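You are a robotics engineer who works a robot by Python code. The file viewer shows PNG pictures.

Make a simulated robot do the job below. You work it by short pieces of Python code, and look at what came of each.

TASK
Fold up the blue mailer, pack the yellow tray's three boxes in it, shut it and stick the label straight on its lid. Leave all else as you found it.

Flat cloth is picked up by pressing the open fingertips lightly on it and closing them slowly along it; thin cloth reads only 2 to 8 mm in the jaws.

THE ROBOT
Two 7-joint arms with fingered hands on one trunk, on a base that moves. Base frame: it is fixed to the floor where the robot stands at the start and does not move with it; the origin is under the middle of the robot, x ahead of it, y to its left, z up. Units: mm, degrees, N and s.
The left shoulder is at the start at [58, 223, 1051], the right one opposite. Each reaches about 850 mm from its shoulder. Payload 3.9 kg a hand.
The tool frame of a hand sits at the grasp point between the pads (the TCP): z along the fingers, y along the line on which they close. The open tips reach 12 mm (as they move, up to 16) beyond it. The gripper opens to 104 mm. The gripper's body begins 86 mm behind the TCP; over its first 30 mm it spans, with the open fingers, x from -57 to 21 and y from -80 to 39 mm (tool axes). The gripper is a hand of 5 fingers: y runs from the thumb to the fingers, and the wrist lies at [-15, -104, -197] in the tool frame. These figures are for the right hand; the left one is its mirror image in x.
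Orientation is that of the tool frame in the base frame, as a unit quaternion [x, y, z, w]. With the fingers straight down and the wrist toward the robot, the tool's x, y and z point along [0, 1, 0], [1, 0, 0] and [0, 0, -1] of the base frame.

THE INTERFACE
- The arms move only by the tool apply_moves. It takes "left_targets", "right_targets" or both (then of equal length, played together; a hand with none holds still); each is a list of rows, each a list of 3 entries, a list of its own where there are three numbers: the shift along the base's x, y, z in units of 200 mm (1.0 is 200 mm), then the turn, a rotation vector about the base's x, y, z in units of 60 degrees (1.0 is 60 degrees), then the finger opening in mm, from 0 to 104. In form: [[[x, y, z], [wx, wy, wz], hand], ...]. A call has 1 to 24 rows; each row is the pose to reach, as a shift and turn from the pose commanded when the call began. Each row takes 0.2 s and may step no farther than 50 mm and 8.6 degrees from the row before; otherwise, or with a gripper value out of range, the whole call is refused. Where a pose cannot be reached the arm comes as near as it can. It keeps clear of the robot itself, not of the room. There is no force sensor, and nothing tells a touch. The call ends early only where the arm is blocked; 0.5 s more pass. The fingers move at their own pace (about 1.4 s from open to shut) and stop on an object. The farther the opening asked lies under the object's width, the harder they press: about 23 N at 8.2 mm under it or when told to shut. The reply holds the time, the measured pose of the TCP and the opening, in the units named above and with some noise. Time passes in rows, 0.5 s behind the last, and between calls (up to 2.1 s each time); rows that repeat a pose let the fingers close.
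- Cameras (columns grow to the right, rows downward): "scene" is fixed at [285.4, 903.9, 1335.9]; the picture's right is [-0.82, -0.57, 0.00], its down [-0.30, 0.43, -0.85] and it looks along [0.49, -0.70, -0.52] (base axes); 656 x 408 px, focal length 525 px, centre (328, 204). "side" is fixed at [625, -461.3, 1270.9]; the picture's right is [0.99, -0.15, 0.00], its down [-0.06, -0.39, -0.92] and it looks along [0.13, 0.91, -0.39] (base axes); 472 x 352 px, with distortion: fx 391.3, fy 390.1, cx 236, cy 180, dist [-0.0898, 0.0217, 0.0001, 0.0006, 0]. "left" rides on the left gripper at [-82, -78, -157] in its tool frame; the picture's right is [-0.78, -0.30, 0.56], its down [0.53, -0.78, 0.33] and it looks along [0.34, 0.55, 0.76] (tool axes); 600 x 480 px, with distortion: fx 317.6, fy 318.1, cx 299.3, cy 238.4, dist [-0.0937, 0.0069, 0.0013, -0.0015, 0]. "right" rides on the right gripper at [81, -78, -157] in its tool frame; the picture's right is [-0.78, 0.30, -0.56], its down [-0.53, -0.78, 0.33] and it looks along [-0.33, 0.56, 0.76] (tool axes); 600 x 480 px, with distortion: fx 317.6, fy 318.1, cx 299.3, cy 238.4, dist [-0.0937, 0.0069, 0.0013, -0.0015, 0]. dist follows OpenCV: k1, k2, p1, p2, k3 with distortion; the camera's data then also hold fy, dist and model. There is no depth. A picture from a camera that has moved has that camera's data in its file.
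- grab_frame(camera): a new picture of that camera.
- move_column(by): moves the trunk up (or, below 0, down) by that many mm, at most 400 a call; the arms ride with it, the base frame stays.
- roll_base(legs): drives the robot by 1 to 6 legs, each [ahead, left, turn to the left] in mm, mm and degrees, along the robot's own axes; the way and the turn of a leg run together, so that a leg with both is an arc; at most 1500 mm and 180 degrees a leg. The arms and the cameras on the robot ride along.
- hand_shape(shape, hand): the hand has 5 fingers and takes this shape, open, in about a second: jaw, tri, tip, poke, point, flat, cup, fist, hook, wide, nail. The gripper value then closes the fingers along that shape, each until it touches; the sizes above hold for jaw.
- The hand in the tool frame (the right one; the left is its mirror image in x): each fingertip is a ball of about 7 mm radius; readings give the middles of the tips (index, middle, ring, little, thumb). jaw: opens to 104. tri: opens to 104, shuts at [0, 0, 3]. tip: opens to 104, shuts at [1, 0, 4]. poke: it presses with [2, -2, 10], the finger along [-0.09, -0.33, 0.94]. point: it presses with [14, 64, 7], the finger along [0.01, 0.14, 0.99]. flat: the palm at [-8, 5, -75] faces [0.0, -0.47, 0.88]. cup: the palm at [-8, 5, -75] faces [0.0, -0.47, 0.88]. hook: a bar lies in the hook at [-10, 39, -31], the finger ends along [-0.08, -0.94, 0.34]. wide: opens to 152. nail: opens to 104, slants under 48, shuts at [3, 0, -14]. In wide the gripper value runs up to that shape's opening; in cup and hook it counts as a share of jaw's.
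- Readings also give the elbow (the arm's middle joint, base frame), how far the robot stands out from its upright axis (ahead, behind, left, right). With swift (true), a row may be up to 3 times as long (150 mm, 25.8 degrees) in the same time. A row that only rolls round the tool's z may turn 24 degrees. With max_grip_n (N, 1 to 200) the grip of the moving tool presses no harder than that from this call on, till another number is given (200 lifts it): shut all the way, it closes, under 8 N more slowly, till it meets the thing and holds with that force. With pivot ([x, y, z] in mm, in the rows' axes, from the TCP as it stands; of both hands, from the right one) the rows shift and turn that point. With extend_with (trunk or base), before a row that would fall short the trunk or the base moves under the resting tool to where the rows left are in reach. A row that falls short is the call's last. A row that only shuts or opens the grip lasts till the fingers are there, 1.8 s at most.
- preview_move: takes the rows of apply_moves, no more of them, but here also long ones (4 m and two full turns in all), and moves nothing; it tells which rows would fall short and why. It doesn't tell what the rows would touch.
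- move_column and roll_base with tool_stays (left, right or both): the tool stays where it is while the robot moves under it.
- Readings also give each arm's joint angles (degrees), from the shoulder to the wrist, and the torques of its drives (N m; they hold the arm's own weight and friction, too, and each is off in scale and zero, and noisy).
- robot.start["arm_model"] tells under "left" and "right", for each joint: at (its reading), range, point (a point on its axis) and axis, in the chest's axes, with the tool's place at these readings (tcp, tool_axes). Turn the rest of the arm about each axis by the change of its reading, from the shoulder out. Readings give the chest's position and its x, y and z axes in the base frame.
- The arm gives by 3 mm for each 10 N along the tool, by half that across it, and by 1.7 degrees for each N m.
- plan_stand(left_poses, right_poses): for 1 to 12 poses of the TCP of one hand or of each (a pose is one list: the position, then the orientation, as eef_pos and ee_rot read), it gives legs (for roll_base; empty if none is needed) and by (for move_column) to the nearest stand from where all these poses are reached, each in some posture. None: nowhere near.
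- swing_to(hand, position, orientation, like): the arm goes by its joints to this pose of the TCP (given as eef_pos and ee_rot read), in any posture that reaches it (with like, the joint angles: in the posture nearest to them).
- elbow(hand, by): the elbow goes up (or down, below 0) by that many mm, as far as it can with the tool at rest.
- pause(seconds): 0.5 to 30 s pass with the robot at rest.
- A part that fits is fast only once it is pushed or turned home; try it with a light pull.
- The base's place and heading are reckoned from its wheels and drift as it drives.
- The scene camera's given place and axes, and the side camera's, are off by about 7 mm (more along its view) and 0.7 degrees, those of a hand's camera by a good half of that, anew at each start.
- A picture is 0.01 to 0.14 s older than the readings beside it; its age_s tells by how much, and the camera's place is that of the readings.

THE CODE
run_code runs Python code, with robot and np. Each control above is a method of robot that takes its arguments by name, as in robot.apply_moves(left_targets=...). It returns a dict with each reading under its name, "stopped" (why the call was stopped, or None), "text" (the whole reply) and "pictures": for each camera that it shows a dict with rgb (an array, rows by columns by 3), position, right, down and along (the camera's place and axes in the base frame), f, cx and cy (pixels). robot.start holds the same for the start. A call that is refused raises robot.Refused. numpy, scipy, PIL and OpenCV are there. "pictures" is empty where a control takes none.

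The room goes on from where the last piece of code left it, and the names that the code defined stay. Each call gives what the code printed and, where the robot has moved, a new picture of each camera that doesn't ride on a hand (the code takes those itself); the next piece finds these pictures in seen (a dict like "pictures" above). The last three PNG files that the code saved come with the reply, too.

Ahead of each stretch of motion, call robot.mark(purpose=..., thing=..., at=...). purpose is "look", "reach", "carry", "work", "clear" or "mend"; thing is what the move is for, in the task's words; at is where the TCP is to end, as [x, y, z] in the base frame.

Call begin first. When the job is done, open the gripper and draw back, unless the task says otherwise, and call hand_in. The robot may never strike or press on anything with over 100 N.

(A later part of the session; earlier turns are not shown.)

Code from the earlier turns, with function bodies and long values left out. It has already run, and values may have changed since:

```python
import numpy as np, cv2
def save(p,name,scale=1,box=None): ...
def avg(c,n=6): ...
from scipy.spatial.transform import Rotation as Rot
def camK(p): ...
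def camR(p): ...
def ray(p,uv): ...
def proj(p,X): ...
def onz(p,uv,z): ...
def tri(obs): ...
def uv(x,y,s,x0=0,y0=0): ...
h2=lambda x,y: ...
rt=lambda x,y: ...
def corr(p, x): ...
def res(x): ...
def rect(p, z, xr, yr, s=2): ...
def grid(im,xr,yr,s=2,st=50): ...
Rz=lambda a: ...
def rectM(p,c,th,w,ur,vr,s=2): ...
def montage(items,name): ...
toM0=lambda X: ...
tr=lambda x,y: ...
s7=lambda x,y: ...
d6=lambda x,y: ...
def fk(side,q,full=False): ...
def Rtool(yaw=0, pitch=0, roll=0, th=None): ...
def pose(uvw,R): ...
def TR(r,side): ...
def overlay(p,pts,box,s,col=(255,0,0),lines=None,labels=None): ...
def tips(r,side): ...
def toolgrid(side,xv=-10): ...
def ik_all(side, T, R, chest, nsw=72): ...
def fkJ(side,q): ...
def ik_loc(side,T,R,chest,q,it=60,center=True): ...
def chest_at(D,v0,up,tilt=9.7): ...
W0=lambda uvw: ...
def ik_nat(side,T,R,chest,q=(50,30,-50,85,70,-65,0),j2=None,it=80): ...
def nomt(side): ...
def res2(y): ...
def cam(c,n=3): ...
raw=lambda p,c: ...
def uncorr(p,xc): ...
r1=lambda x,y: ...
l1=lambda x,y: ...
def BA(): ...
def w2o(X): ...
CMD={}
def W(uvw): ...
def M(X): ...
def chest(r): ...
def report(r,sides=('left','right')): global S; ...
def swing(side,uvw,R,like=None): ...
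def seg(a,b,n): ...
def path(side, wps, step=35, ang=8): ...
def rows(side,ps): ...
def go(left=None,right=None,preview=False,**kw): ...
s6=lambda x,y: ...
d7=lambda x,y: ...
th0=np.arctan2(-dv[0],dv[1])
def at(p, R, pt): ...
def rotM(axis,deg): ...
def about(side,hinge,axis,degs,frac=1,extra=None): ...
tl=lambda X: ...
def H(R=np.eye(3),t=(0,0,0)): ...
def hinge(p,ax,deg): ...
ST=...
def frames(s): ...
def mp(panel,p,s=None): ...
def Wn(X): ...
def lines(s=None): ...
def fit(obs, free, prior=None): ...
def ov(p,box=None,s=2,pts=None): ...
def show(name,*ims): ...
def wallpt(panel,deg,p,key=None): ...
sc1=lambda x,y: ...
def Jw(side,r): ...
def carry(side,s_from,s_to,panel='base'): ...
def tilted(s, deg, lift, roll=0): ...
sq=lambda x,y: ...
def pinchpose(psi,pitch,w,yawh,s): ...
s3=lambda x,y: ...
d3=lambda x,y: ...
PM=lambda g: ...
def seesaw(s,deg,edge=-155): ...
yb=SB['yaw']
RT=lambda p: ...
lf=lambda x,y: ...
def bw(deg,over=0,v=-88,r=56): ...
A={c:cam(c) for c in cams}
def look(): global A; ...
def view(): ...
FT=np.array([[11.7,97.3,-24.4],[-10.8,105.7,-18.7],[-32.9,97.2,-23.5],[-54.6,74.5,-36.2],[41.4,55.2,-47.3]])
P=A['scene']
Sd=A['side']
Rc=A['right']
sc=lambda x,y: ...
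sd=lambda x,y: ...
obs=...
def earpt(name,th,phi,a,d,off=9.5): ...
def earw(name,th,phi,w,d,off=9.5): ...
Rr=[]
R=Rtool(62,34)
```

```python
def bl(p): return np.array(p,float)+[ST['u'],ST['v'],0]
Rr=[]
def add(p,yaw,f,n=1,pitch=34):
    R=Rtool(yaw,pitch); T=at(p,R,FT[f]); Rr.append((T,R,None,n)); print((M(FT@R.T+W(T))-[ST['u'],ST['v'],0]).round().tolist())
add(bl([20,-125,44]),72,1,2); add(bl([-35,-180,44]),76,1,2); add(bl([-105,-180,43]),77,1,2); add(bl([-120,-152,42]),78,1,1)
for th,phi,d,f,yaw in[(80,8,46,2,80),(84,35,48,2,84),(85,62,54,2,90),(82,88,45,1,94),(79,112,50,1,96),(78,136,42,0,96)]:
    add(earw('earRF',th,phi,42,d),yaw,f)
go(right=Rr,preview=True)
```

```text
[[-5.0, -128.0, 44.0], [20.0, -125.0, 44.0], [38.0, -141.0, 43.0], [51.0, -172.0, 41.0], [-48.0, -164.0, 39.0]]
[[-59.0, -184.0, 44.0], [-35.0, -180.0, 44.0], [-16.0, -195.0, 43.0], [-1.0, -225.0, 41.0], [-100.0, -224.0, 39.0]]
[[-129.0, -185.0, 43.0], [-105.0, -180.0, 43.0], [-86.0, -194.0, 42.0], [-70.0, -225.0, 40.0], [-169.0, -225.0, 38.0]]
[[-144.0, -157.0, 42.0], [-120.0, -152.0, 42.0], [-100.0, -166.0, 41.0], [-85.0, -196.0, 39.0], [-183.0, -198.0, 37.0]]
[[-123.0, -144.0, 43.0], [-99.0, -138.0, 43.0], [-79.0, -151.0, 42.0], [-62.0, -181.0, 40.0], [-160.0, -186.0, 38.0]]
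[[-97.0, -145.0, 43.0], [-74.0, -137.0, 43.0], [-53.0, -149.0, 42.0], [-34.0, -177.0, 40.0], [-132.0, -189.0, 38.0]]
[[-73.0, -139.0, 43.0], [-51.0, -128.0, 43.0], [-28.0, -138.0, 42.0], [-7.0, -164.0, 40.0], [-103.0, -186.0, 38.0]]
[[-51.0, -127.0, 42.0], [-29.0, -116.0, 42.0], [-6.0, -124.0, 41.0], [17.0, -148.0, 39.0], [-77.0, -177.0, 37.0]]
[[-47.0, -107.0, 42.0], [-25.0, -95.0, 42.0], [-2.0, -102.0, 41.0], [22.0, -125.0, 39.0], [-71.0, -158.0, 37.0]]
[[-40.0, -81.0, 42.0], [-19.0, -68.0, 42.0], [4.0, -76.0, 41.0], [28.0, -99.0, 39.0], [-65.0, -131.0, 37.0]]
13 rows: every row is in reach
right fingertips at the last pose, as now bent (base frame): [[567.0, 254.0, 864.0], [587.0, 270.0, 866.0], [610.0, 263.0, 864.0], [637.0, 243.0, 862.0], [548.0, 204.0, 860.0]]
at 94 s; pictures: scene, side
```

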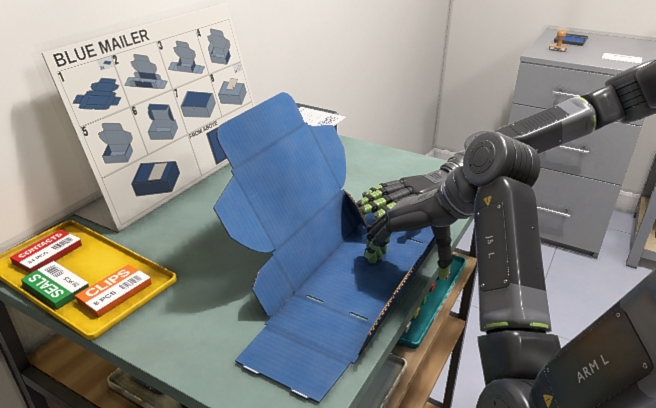

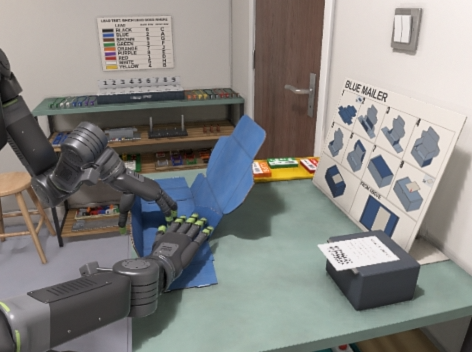

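```python
robot.mark(purpose='work',thing='blue mailer',at=W(Rr[-1][0]).tolist())
go(right=Rr)
ST.update(earRF=135,back=66,earRB=110)
look()
```

```text
left tcp [-121.55  -15.92   11.61] err [-0.91 -1.36  9.67] 2.3deg g 87.9 q [  21.    1.  -52.  118.  -15. -106.   44.] tq [4.42, -0.64, 0.97, -1.0, 0.69, -1.15, -0.21]
   tips [[-70.2, -23.6, 8.7], [-70.4, -6.0, 8.2], [-67.9, 9.4, 12.0], [-69.5, 23.7, 30.3], [-174.0, -14.5, 8.3]]
right tcp [ -87.61 -124.91  -31.69] err [-1.01  0.35  0.95] 0.9deg g 0.2 q [ 32.  42. -45.  81. 124. -69. -94.] tq [11.16, 7.57, 4.47, 4.32, 0.57, 0.63, 0.33]
   tips [[-107.6, -61.6, 43.1], [-86.2, -48.3, 44.1], [-62.7, -54.8, 39.4], [-39.7, -76.9, 45.0], [-130.0, -109.3, 38.1]]
  >> right joints allow a turn about the tool's z of: [50.0, -110.0]
at 97 s; pictures: scene, side, a.png, b.png
```

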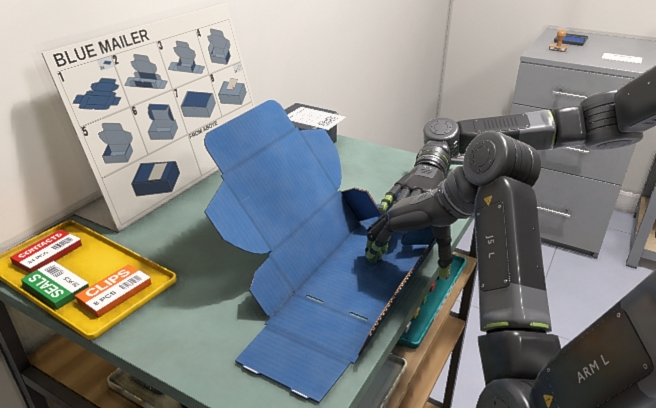

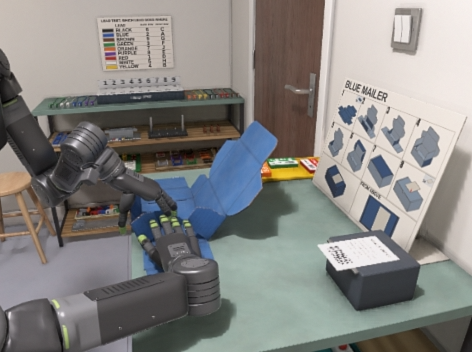

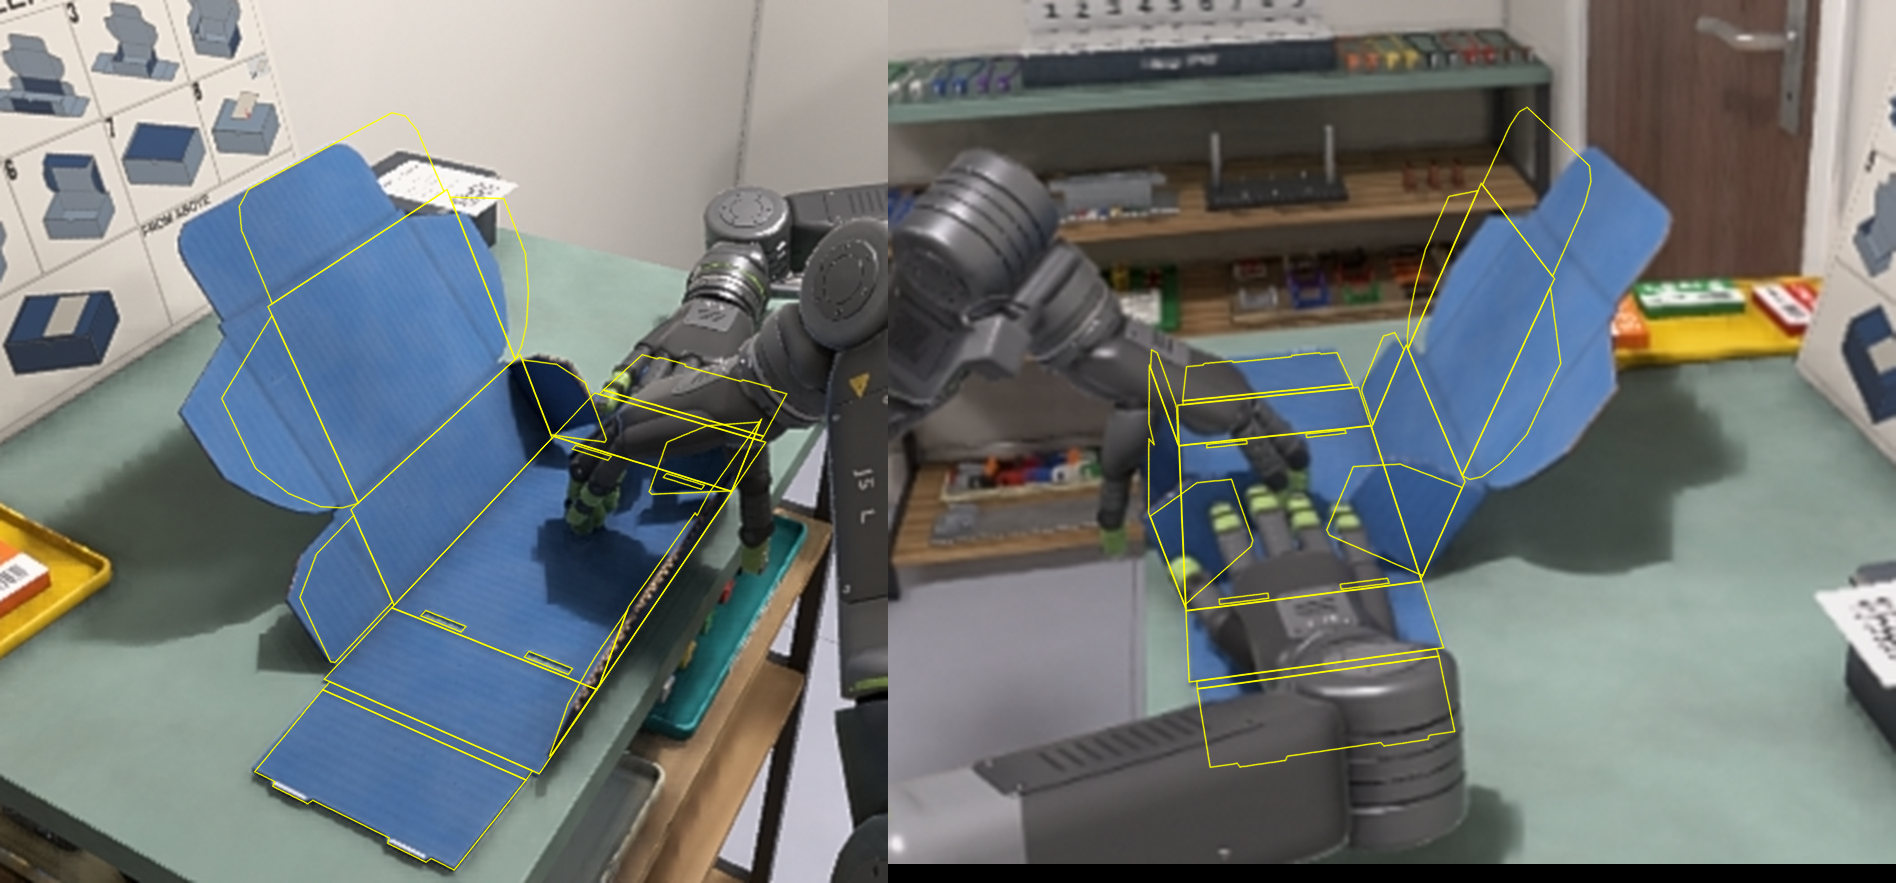

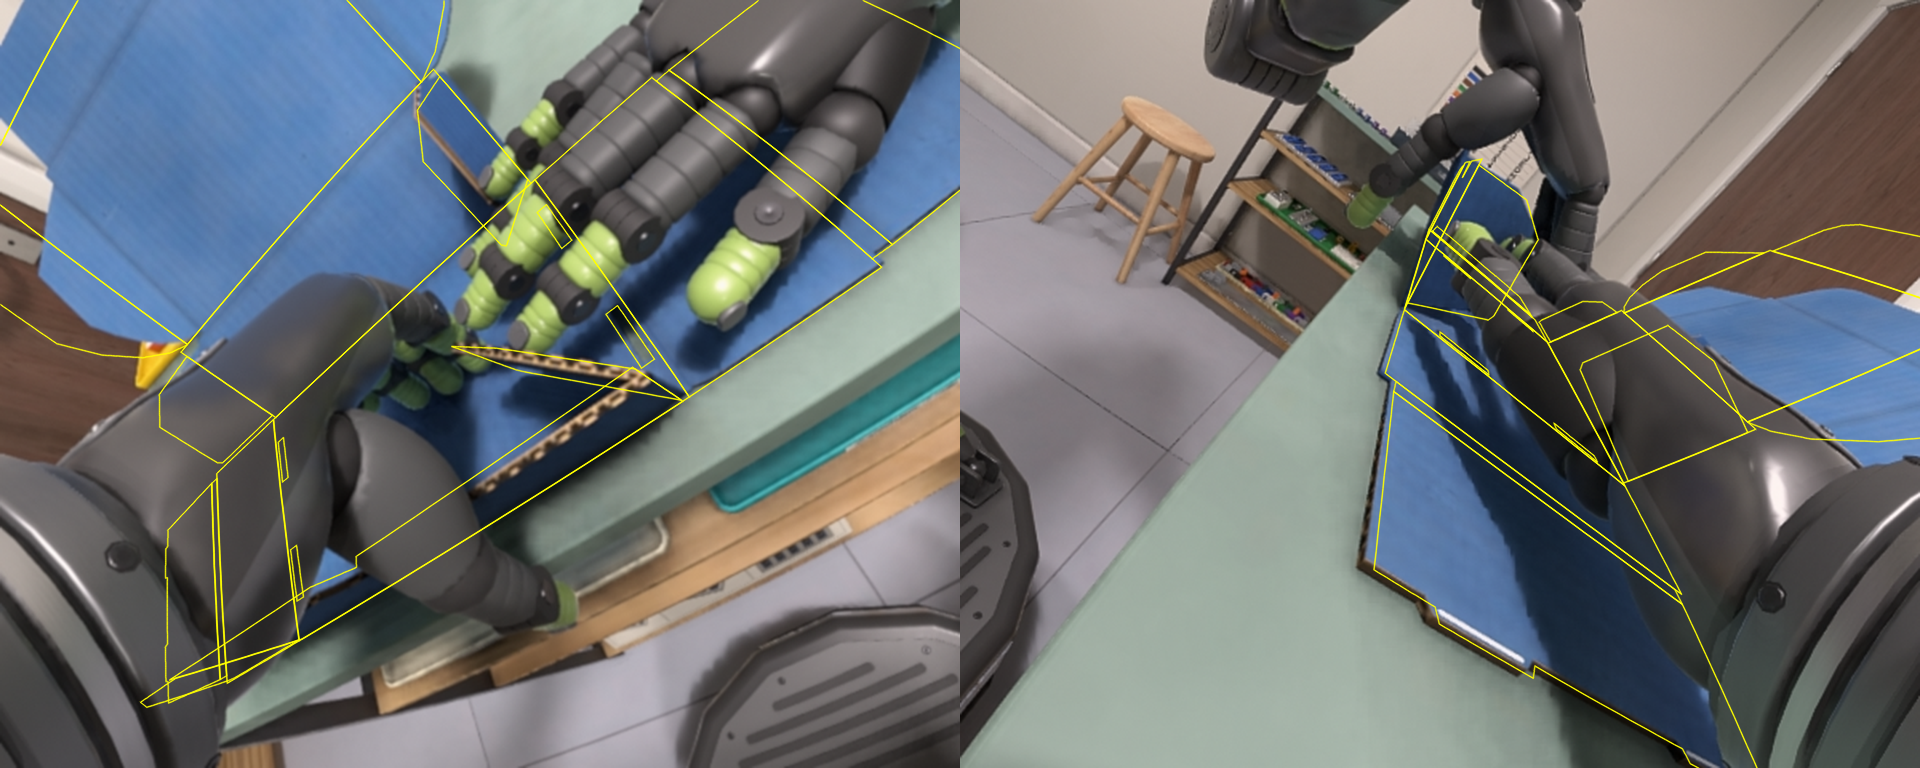

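```python
print(yb, M(CMD['left'][0]))
Rr=[]
add(bl([-22,-150,44]),90,1,3); add([-150,-140,42],70,1,3); add([-222,-138,30],54,1,3); add([-224,-138,-18],50,1,3)
def lt(p,pitch,n,yaw=0,g=90,roll=3):
    R=Rtool(yaw,pitch,roll); return (at(p,R,PM(g)),R,g,n)
l0=M(CMD['left'][0])
L=[(l0,None,None,3),lt([-86,8,10.5],-2,1),lt([-118,33,10],-2,1),lt([-182,33,10],-2,3),lt([-191.5,33,10],-2,1),lt([-191.5,33,10],-2,1),lt([-136,47,11],7,3),lt([-135,47,3],5,1),lt([-134,47,-3.5],-3,2)]
go(left=L,right=Rr,preview=True)
```

```text
-1.5586993496715773 [-120.64  -14.57    1.94]
[[-45.0, -160.0, 44.0], [-22.0, -150.0, 44.0], [0.0, -160.0, 43.0], [22.0, -186.0, 41.0], [-74.0, -208.0, 39.0]]
[[-110.0, -163.0, 42.0], [-85.0, -161.0, 42.0], [-68.0, -178.0, 41.0], [-56.0, -210.0, 39.0], [-154.0, -198.0, 37.0]]
[[-181.0, -154.0, 30.0], [-157.0, -159.0, 30.0], [-145.0, -180.0, 29.0], [-142.0, -214.0, 27.0], [-233.0, -175.0, 25.0]]
[[-183.0, -152.0, -18.0], [-159.0, -159.0, -18.0], [-148.0, -181.0, -19.0], [-148.0, -214.0, -21.0], [-236.0, -170.0, -23.0]]
16 rows: every row is in reach
left fingertips at the last pose, as now bent (base frame): [[530.0, 342.0, 819.0], [528.0, 359.0, 819.0], [528.0, 375.0, 823.0], [526.0, 389.0, 841.0], [425.0, 339.0, 825.0]]
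right fingertips at the last pose, as now bent (base frame): [[430.0, 171.0, 805.0], [455.0, 167.0, 806.0], [467.0, 146.0, 800.0], [470.0, 115.0, 806.0], [381.0, 150.0, 800.0]]
at 97 s; pictures: scene, side
```

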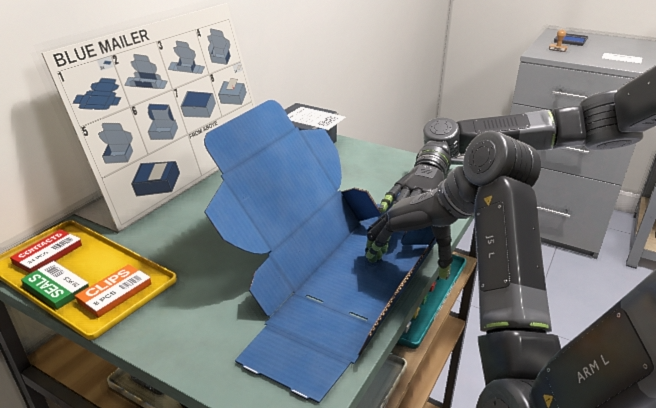

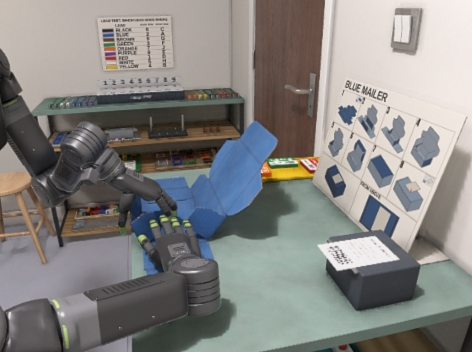

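```python
robot.mark(purpose='work',thing='blue mailer',at=W(L[-1][0]).tolist())
go(left=L,right=Rr)
ST.update(u=-127,earRF=70,back=67,earRB=70,front=76)
look()
```

```text
left tcp [-185.26   34.79   11.91] err [ 0.64 -1.01  9.06] 2.5deg g 88.6 q [   9.    5.  -51.  133.  -22. -110.   39.] tq [1.84, -0.47, 0.23, -1.45, 1.15, -0.99, -0.24]
   tips [[-133.8, 29.2, 7.5], [-135.7, 46.3, 8.0], [-132.5, 61.9, 11.6], [-134.2, 76.0, 30.1], [-239.5, 34.7, 10.0]]
right tcp [-280.5  -190.62  -92.99] err [ 1.37 -0.45 -0.38] 0.2deg g 96.0 q [ -47.   45.   -5.  117.  136.  -25. -120.] tq [-2.06, 5.86, 2.31, 6.44, 0.45, -0.53, 0.18]
   tips [[-246.9, -132.3, -19.5], [-222.7, -138.5, -18.2], [-211.8, -160.0, -17.7], [-211.8, -193.7, -21.1], [-297.7, -149.9, -22.6]]
  >> left joints allow a turn about the tool's z of: [280.0, -20.0]
  >> right joints allow a turn about the tool's z of: [120.0, -260.0]
at 102 s; pictures: scene, side, a.png, b.png
```

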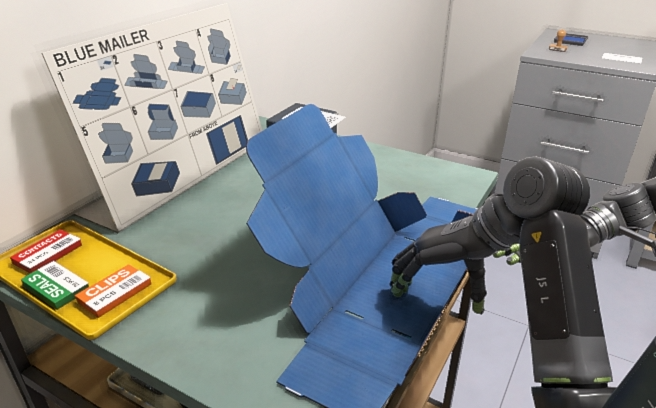

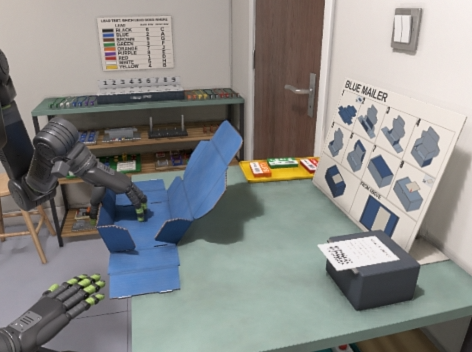

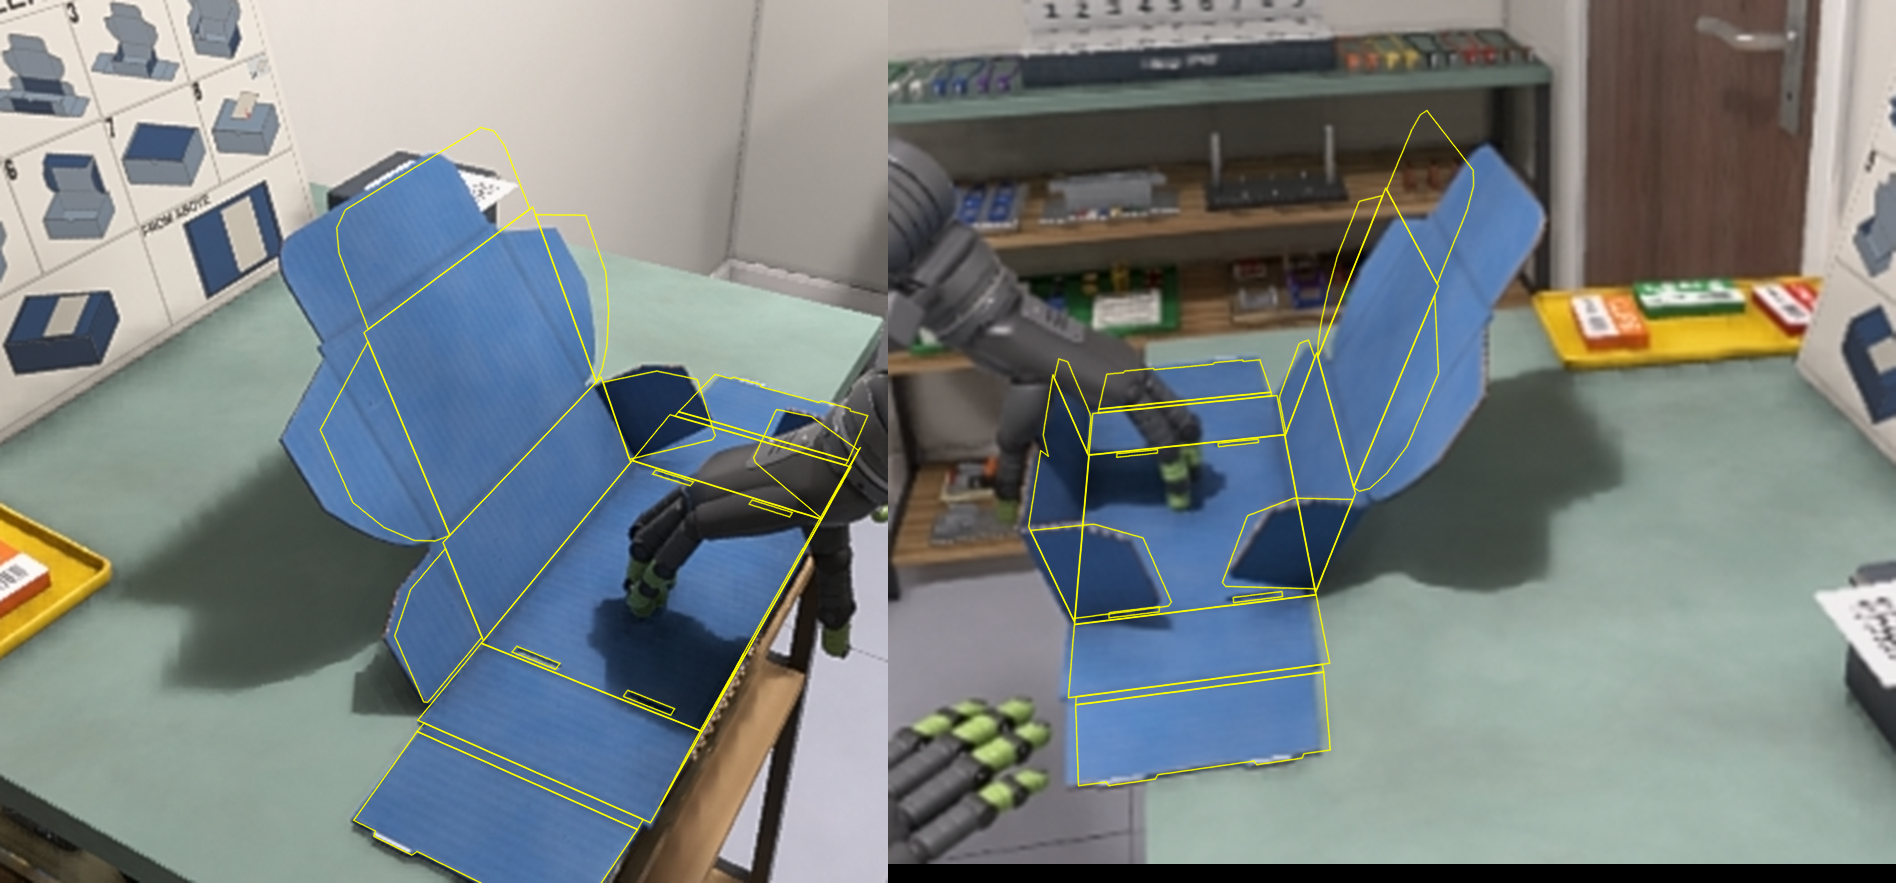

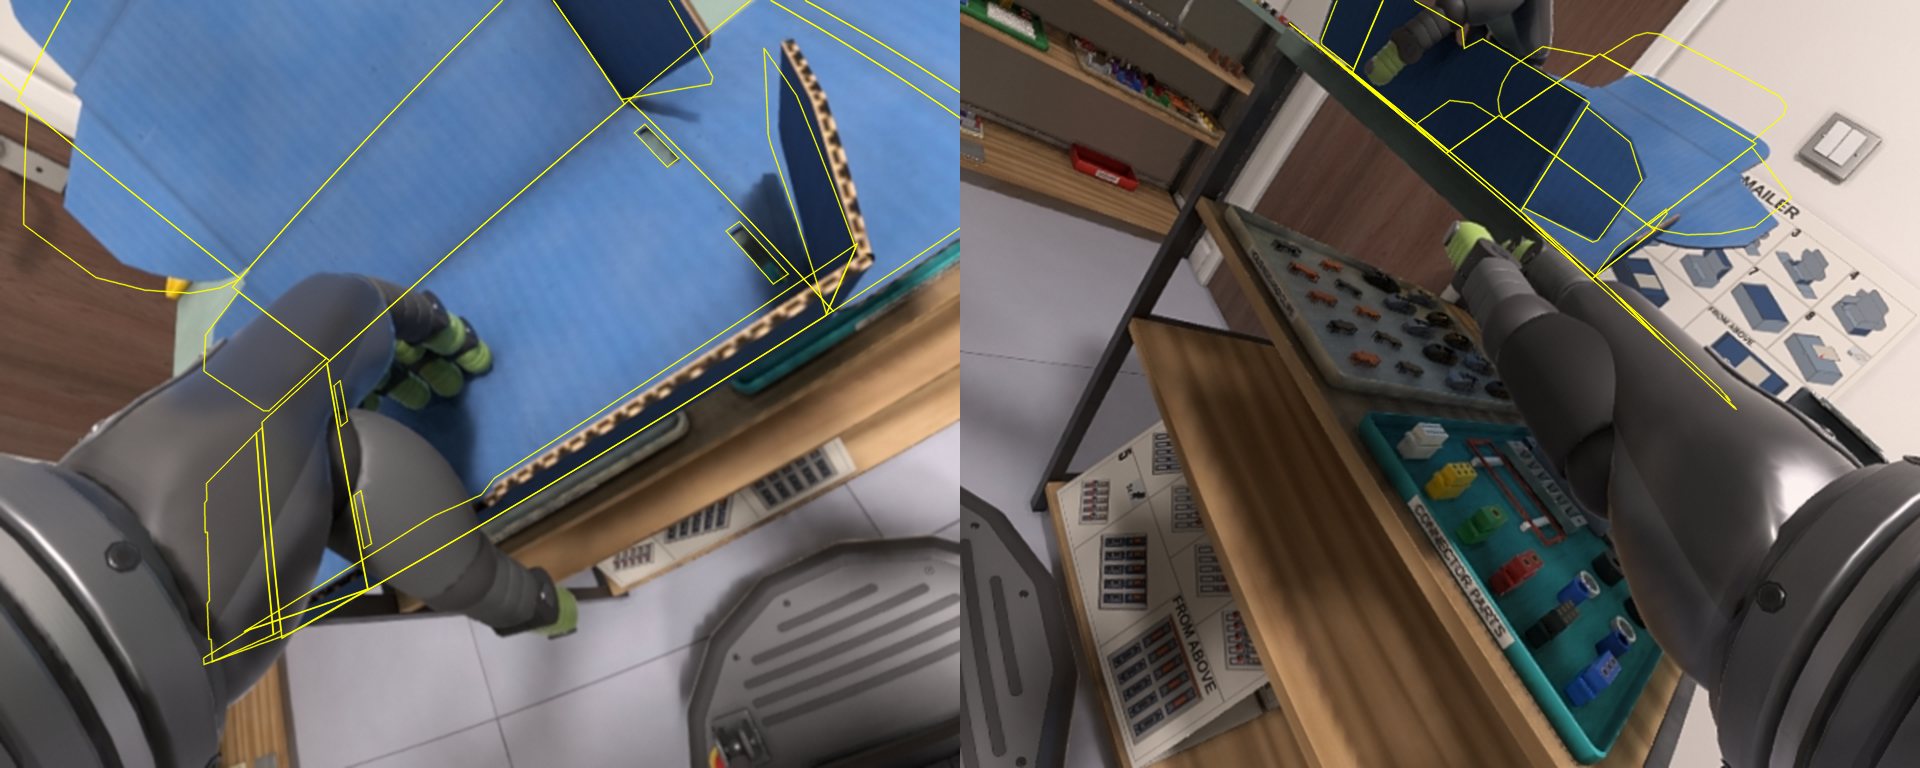

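```python
save(A['scene'],'a.png',4,(220,90,520,408)); save(A['side'],'b.png',7,(70,110,260,310)); save(A['left'],'c.png',2.5)
```

```text
at 102 s; pictures: a.png, b.png, c.png
```

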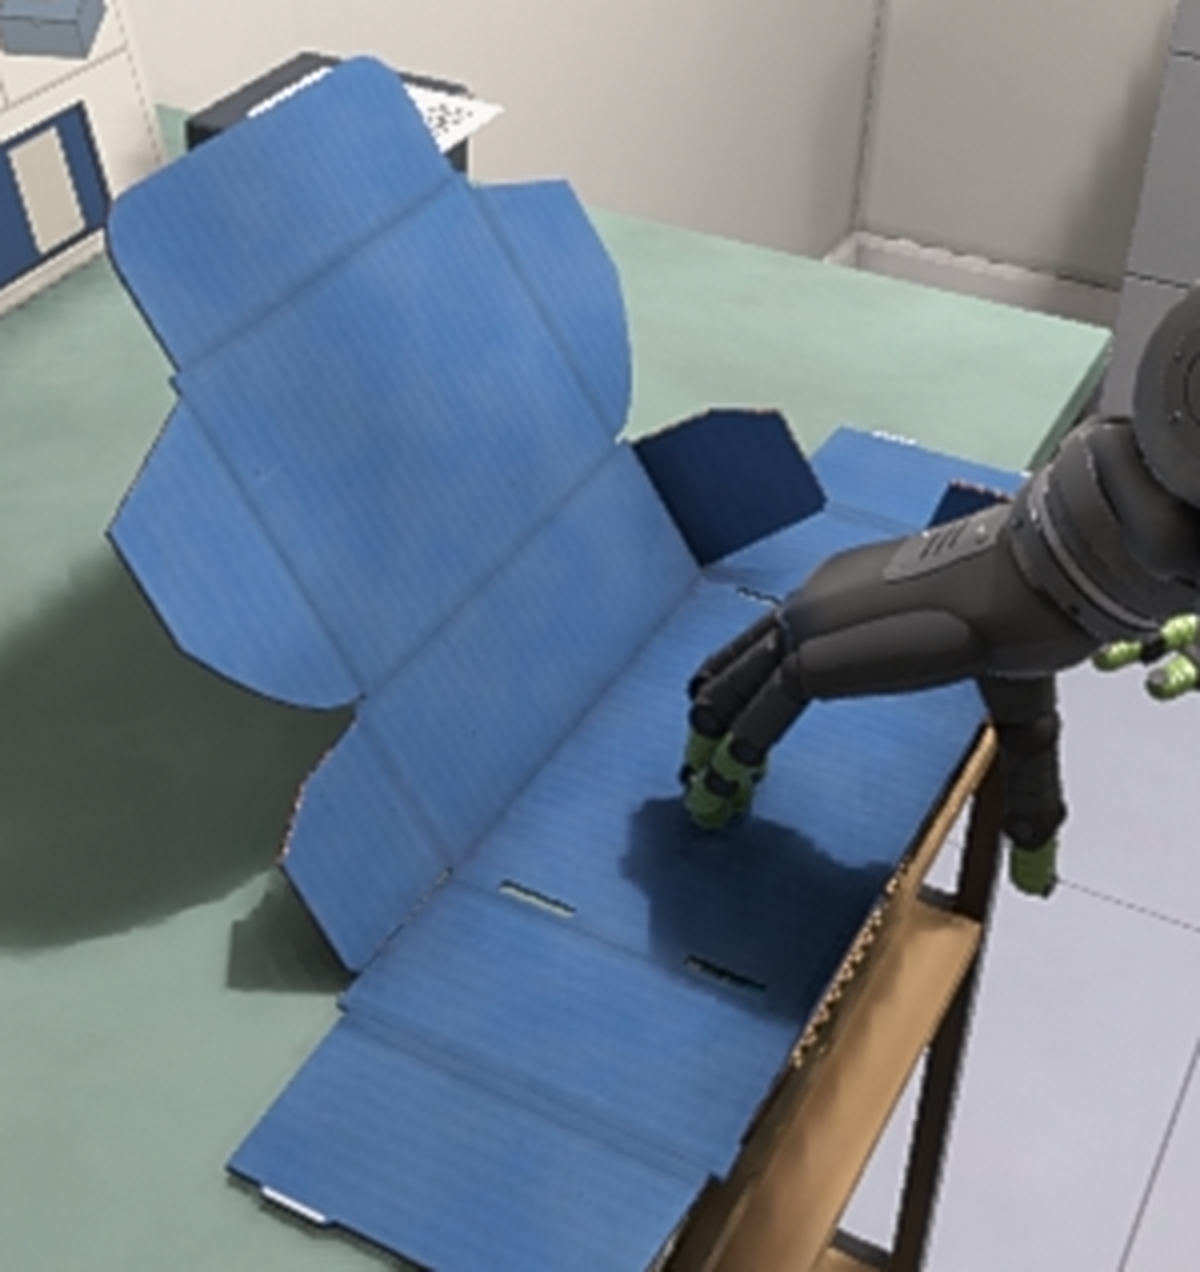

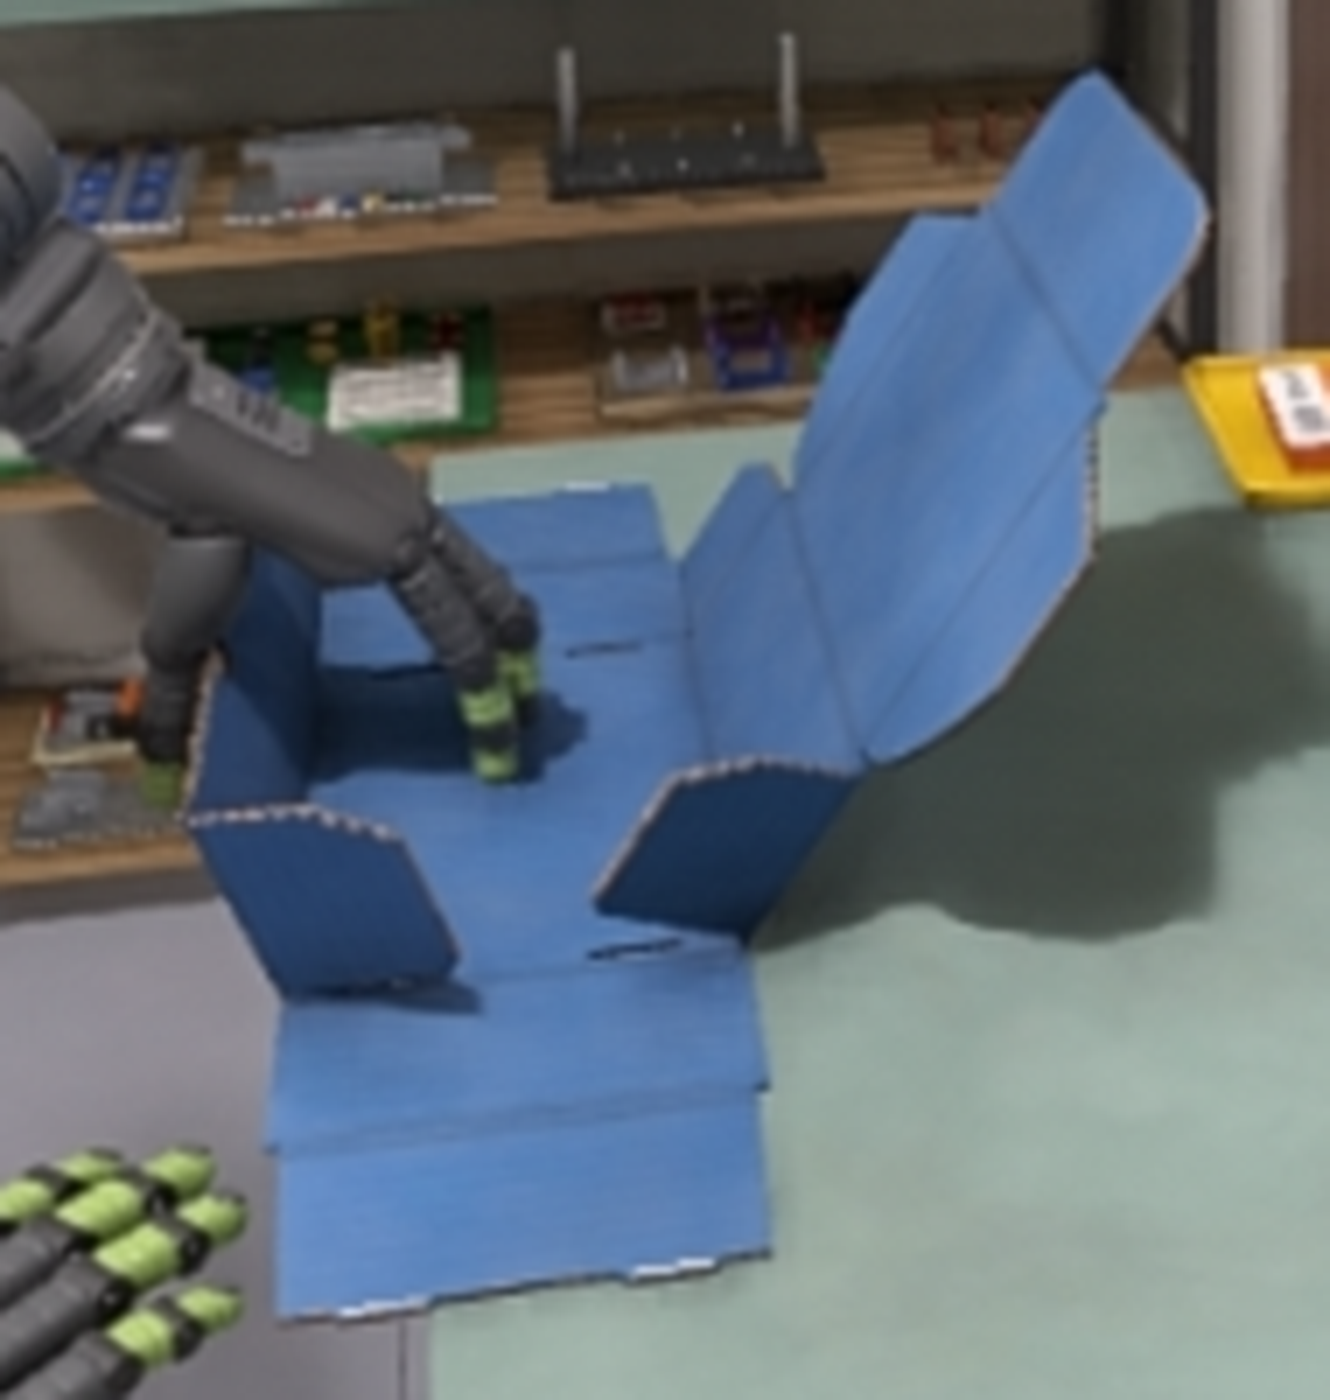

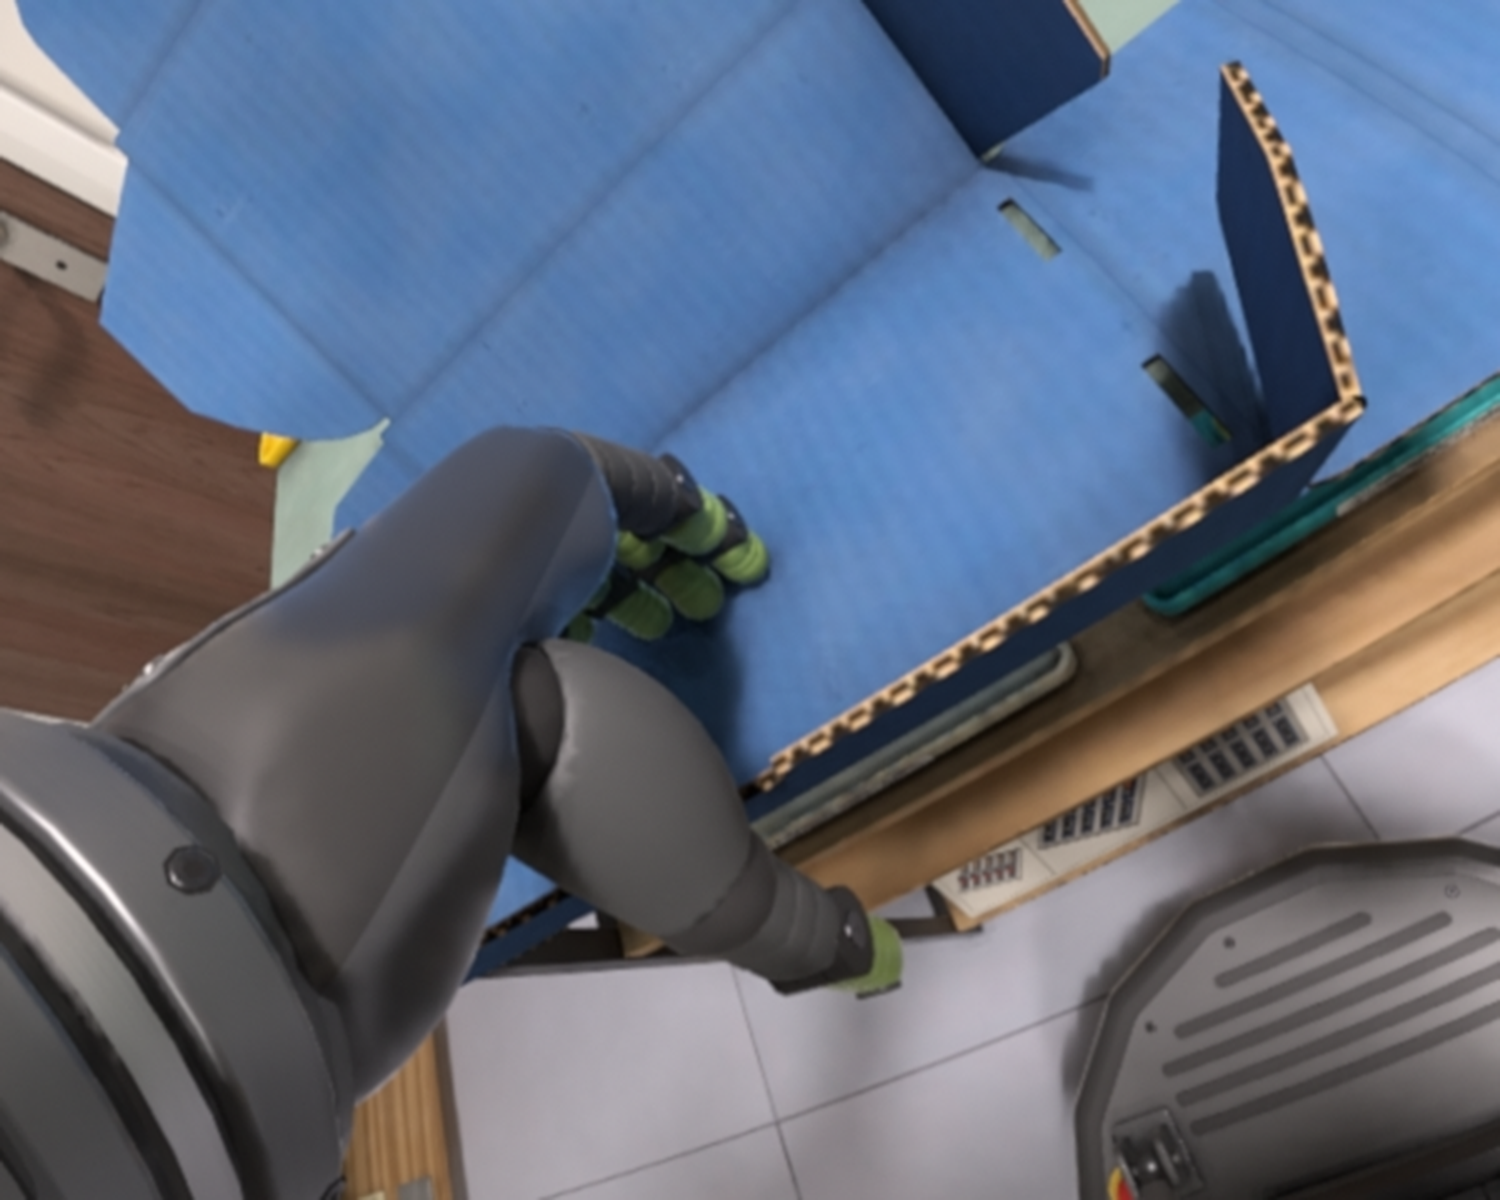

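```python
P=A['scene'];Sd=A['side'];Lc=A['left']
sc=lambda x,y:np.array(uv(x,y,4,220,90)); sd=lambda x,y:np.array(uv(x,y,7,70,110))
obs=[(P,sc(450,873),'base',(68,105.7)),(P,sc(537,899),'base',(35,101.7)),(P,sc(727,975),'base',(-35,101.7)),(P,sc(229,1167),'base',(60,248)),(P,sc(339,1005),'base',(68,176)),(P,sc(725,1180),'base',(-68,176)),
(Sd,sd(635,950),'base',(35,-101.7)),(Sd,sd(603,651),'base',(35,101.7)),(Sd,sd(278,1318),'base',(-60,-248)),(Sd,sd(772,1250),'base',(60,-248)),(Sd,sd(768,1085),'base',(68,-176)),(Sd,sd(264,1146),'base',(-68,-176)),
(Lc,lf(1031,231),'base',(35,-101.7)),(Lc,lf(1188,401),'base',(-35,-101.7)),
(P,sc(362,696),'back',(135.5,97)),(P,sc(618,440),'back',(135.5,-97)),(Sd,sd(866,762),'back',(135.5,-97)),(Lc,lf(386,418),'back',(135.5,97)),
(P,sc(174,376),'lid',(264,95)),(P,sc(462,176),'lid',(264,-95)),(Sd,sd(1103,395),'lid',(264,-95)),
(Sd,sd(188,822),'front',(-134,-104.5)),(Lc,lf(1355,408),'front',(-134,-104.5)),
(Sd,sd(402,838),'earRF',(-116.5,-166.7)),(Lc,lf(1228,66),'earRF',(-116.5,-166.7)),(Sd,sd(461,962),'earRF',(-73,-166.7)),
(Sd,sd(675,775),'earRB',(116.5,-166.7)),(Sd,sd(592,900),'earRB',(73,-166.7)),(P,sc(778,411),'earRB',(116.5,-166.7)),(P,sc(828,500),'earRB',(73,-166.7)),(Lc,lf(1106,60),'earRB',(73,-166.7))]
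fit(obs,['u','v','yaw','back','lid','front','earRF','earRB'])
def sidept(sn,deg,u,r,off=9.5):
    sg=1 if sn=='L' else -1
    return mp('out'+sn,(u,sg*(107+r),-off),dict(ST,**{'out'+sn:deg}))
print(mp('base',(-68,-160)))
Rr=[]
add([-183,sidept('R',0,-55,52)[1],-17],50,1,2)
for deg,u,yaw,r in[(14,-53,50,52),(32,-53,56,52),(48,-50,68,52),(62,-32,78,52),(78,-15,82,52),(94,-10,84,52)]:
    add(sidept('R',deg,u,r),yaw,1,1)
go(right=Rr,preview=True)
```

```text
{'u': -129.2, 'v': 21.2, 'yaw': -0.5, 'back': 54.8, 'lid': 0.7, 'front': 75.0, 'earRF': 66.8, 'earRB': 65.2} res [[-0.6, -0.7], [-0.1, -0.5], [-0.6, -0.6], [0.4, -0.1], [-0.1, -1.2], [0.2, -1.6], [0.5, 0.3], [0.5, 0.0], [0.7, 0.0], [0.2, 0.1], [1.1, -0.4], [0.4, 0.1], [-0.4, 0.1], [-0.4, 0.6], [0.3, 0.1], [-1.4, 0.9], [0.4, -1.0], [2.7, 1.3], [0.6, -0.3], [-0.8, -0.8], [0.3, 0.3], [-0.0, -1.0], [0.5, -0.3], [0.4, 0.5], [0.6, 3.6], [0.3, 0.5], [0.3, 0.9], [0.7, 0.2], [-0.4, -0.7], [-0.6, -0.6], [0.5, 1.5]]
[-198.6  -138.26    0.  ]
[[-78.0, -152.0, -17.0], [-54.0, -159.0, -17.0], [-43.0, -180.0, -18.0], [-43.0, -214.0, -20.0], [-131.0, -169.0, -22.0]]
[[-78.0, -153.0, 3.0], [-54.0, -159.0, 3.0], [-44.0, -181.0, 3.0], [-44.0, -215.0, 0.0], [-132.0, -170.0, -1.0]]
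[[-79.0, -152.0, 20.0], [-54.0, -156.0, 19.0], [-41.0, -176.0, 19.0], [-38.0, -210.0, 17.0], [-130.0, -174.0, 15.0]]
[[-76.0, -149.0, 32.0], [-51.0, -148.0, 32.0], [-34.0, -166.0, 32.0], [-24.0, -198.0, 29.0], [-121.0, -183.0, 28.0]]
[[-57.0, -145.0, 41.0], [-33.0, -140.0, 41.0], [-14.0, -154.0, 41.0], [2.0, -184.0, 39.0], [-96.0, -185.0, 37.0]]
[[-40.0, -134.0, 49.0], [-16.0, -127.0, 49.0], [4.0, -140.0, 48.0], [22.0, -168.0, 46.0], [-76.0, -177.0, 44.0]]
[[-34.0, -121.0, 53.0], [-11.0, -113.0, 53.0], [10.0, -125.0, 52.0], [29.0, -153.0, 50.0], [-69.0, -165.0, 48.0]]
10 rows: every row is in reach
right fingertips at the last pose, as now bent (base frame): [[511.0, 210.0, 874.0], [535.0, 220.0, 875.0], [557.0, 211.0, 875.0], [578.0, 184.0, 872.0], [483.0, 164.0, 871.0]]
at 102 s; pictures: scene, side
```

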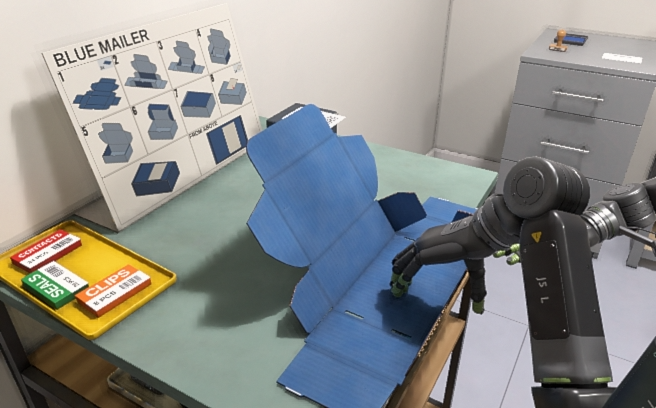

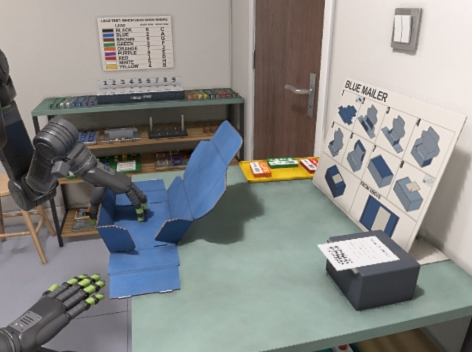

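```python
D0=np.array([[0,1,0],[1,0,0],[0,0,-1.]])
def Rh(yaw,pitch,rho=0): return Rz(th0)@Rot.from_euler('ZXY',[yaw,rho,-pitch],degrees=True).as_matrix()@D0
def fn(x,f,n): return np.array([x,.8*f-.6*n,.6*f+.8*n])
PL=fn(-51,5,-66); PI_=fn(10,22,-69.4)
def bp(p): return mp('base',p)
def inb(X): 
    B=np.linalg.inv(frames(ST)['base']); X=np.atleast_2d(X); return X@B[:3,:3].T+B[:3,3]
for th,ph in[(55,65),(65,68),(75,72),(85,76),(90,78)]: print(th,inb(earpt('earRB',th,ph,61.5,38,0)).round(1),inb(earpt('earRB',th,ph,48.5,62,0)).round(1))
Rr=[]
def addR(p,R,pt,n=1,g=None):
    T=at(bp(p),R,pt); Rr.append((T,R,g,n)); print(inb(M(FT@R.T+W(T))).round().tolist())
addR([-88,-157,40],Rh(62,35),FT[1],2); addR([-25,-120,92],Rh(88,37),FT[1],3); addR([79,-124,79],Rh(106,37),PL,3)
l0=M(CMD['left'][0])
L=[(l0,None,None,3),lt([-134,47,-2],0,5,g=70)]
go(left=L,right=Rr,preview=True)
```

```text
55 [[  75.1 -120.6   70.1]] [[  49.8 -130.7   72. ]]
65 [[  62.1 -118.7   70.6]] [[  36.4 -127.7   68.3]]
75 [[  49.  -116.2   68.8]] [[  23.6 -123.7   62.1]]
85 [[  36.6 -113.7   64.5]] [[  12.3 -119.5   53.6]]
90 [[  30.8 -112.4   61.5]] [[   7.4 -117.4   48.5]]
[[-113.0, -156.0, 40.0], [-88.0, -157.0, 40.0], [-73.0, -176.0, 39.0], [-66.0, -209.0, 36.0], [-161.0, -184.0, 34.0]]
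[[-48.0, -130.0, 91.0], [-25.0, -120.0, 92.0], [-3.0, -130.0, 91.0], [18.0, -157.0, 87.0], [-79.0, -176.0, 84.0]]
[[2.0, -86.0, 91.0], [21.0, -70.0, 92.0], [45.0, -73.0, 90.0], [73.0, -91.0, 87.0], [-13.0, -140.0, 84.0]]
9 rows: every row is in reach
left fingertips at the last pose, as now bent (base frame): [[540.0, 343.0, 820.0], [537.0, 360.0, 821.0], [539.0, 376.0, 825.0], [535.0, 390.0, 842.0], [434.0, 340.0, 821.0]]
right fingertips at the last pose, as now bent (base frame): [[545.0, 247.0, 912.0], [562.0, 266.0, 915.0], [586.0, 265.0, 914.0], [616.0, 249.0, 909.0], [535.0, 195.0, 907.0]]
at 102 s; pictures: scene, side
```

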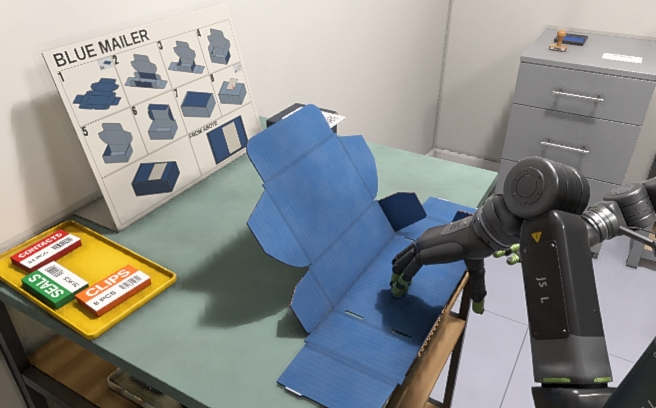

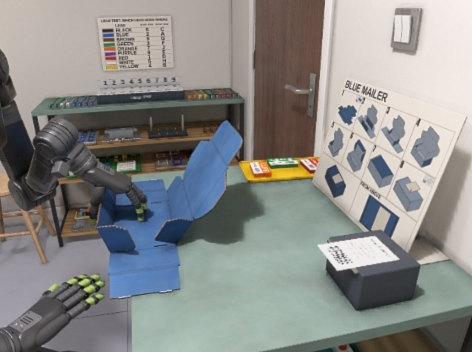

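```python
robot.mark(purpose='reach',thing='blue mailer',at=W(Rr[-1][0]).tolist())
go(left=L,right=Rr)
ST.update(front=85)
look()
```

```text
left tcp [-177.81   35.05    8.71] err [-1.9  -0.74  7.09] 2.1deg g 89.7 q [   9.    7.  -52.  132.  -24. -106.   41.] tq [2.27, 0.23, 1.73, -0.99, 0.65, -0.62, -0.24]
   tips [[-126.2, 29.0, 6.7], [-122.5, 46.2, 7.4], [-124.9, 61.7, 10.7], [-127.3, 75.9, 29.0], [-230.4, 34.9, 3.6]]
right tcp [ -98.59 -123.07   14.61] err [ 0.39 -0.83  1.62] 0.4deg g 96.0 q [ 35.  39. -41.  81. 123. -82. -90.] tq [11.96, 5.92, 5.28, 4.84, 1.15, 0.03, 0.11]
   tips [[-127.7, -66.5, 91.4], [-109.0, -49.9, 93.4], [-85.1, -52.9, 93.5], [-57.2, -71.5, 88.9], [-141.5, -118.2, 85.6]]
  >> left joints allow a turn about the tool's z of: [280.0, -20.0]
  >> right joints allow a turn about the tool's z of: [70.0, -100.0]
at 106 s; pictures: scene, side, a.png, b.png
```

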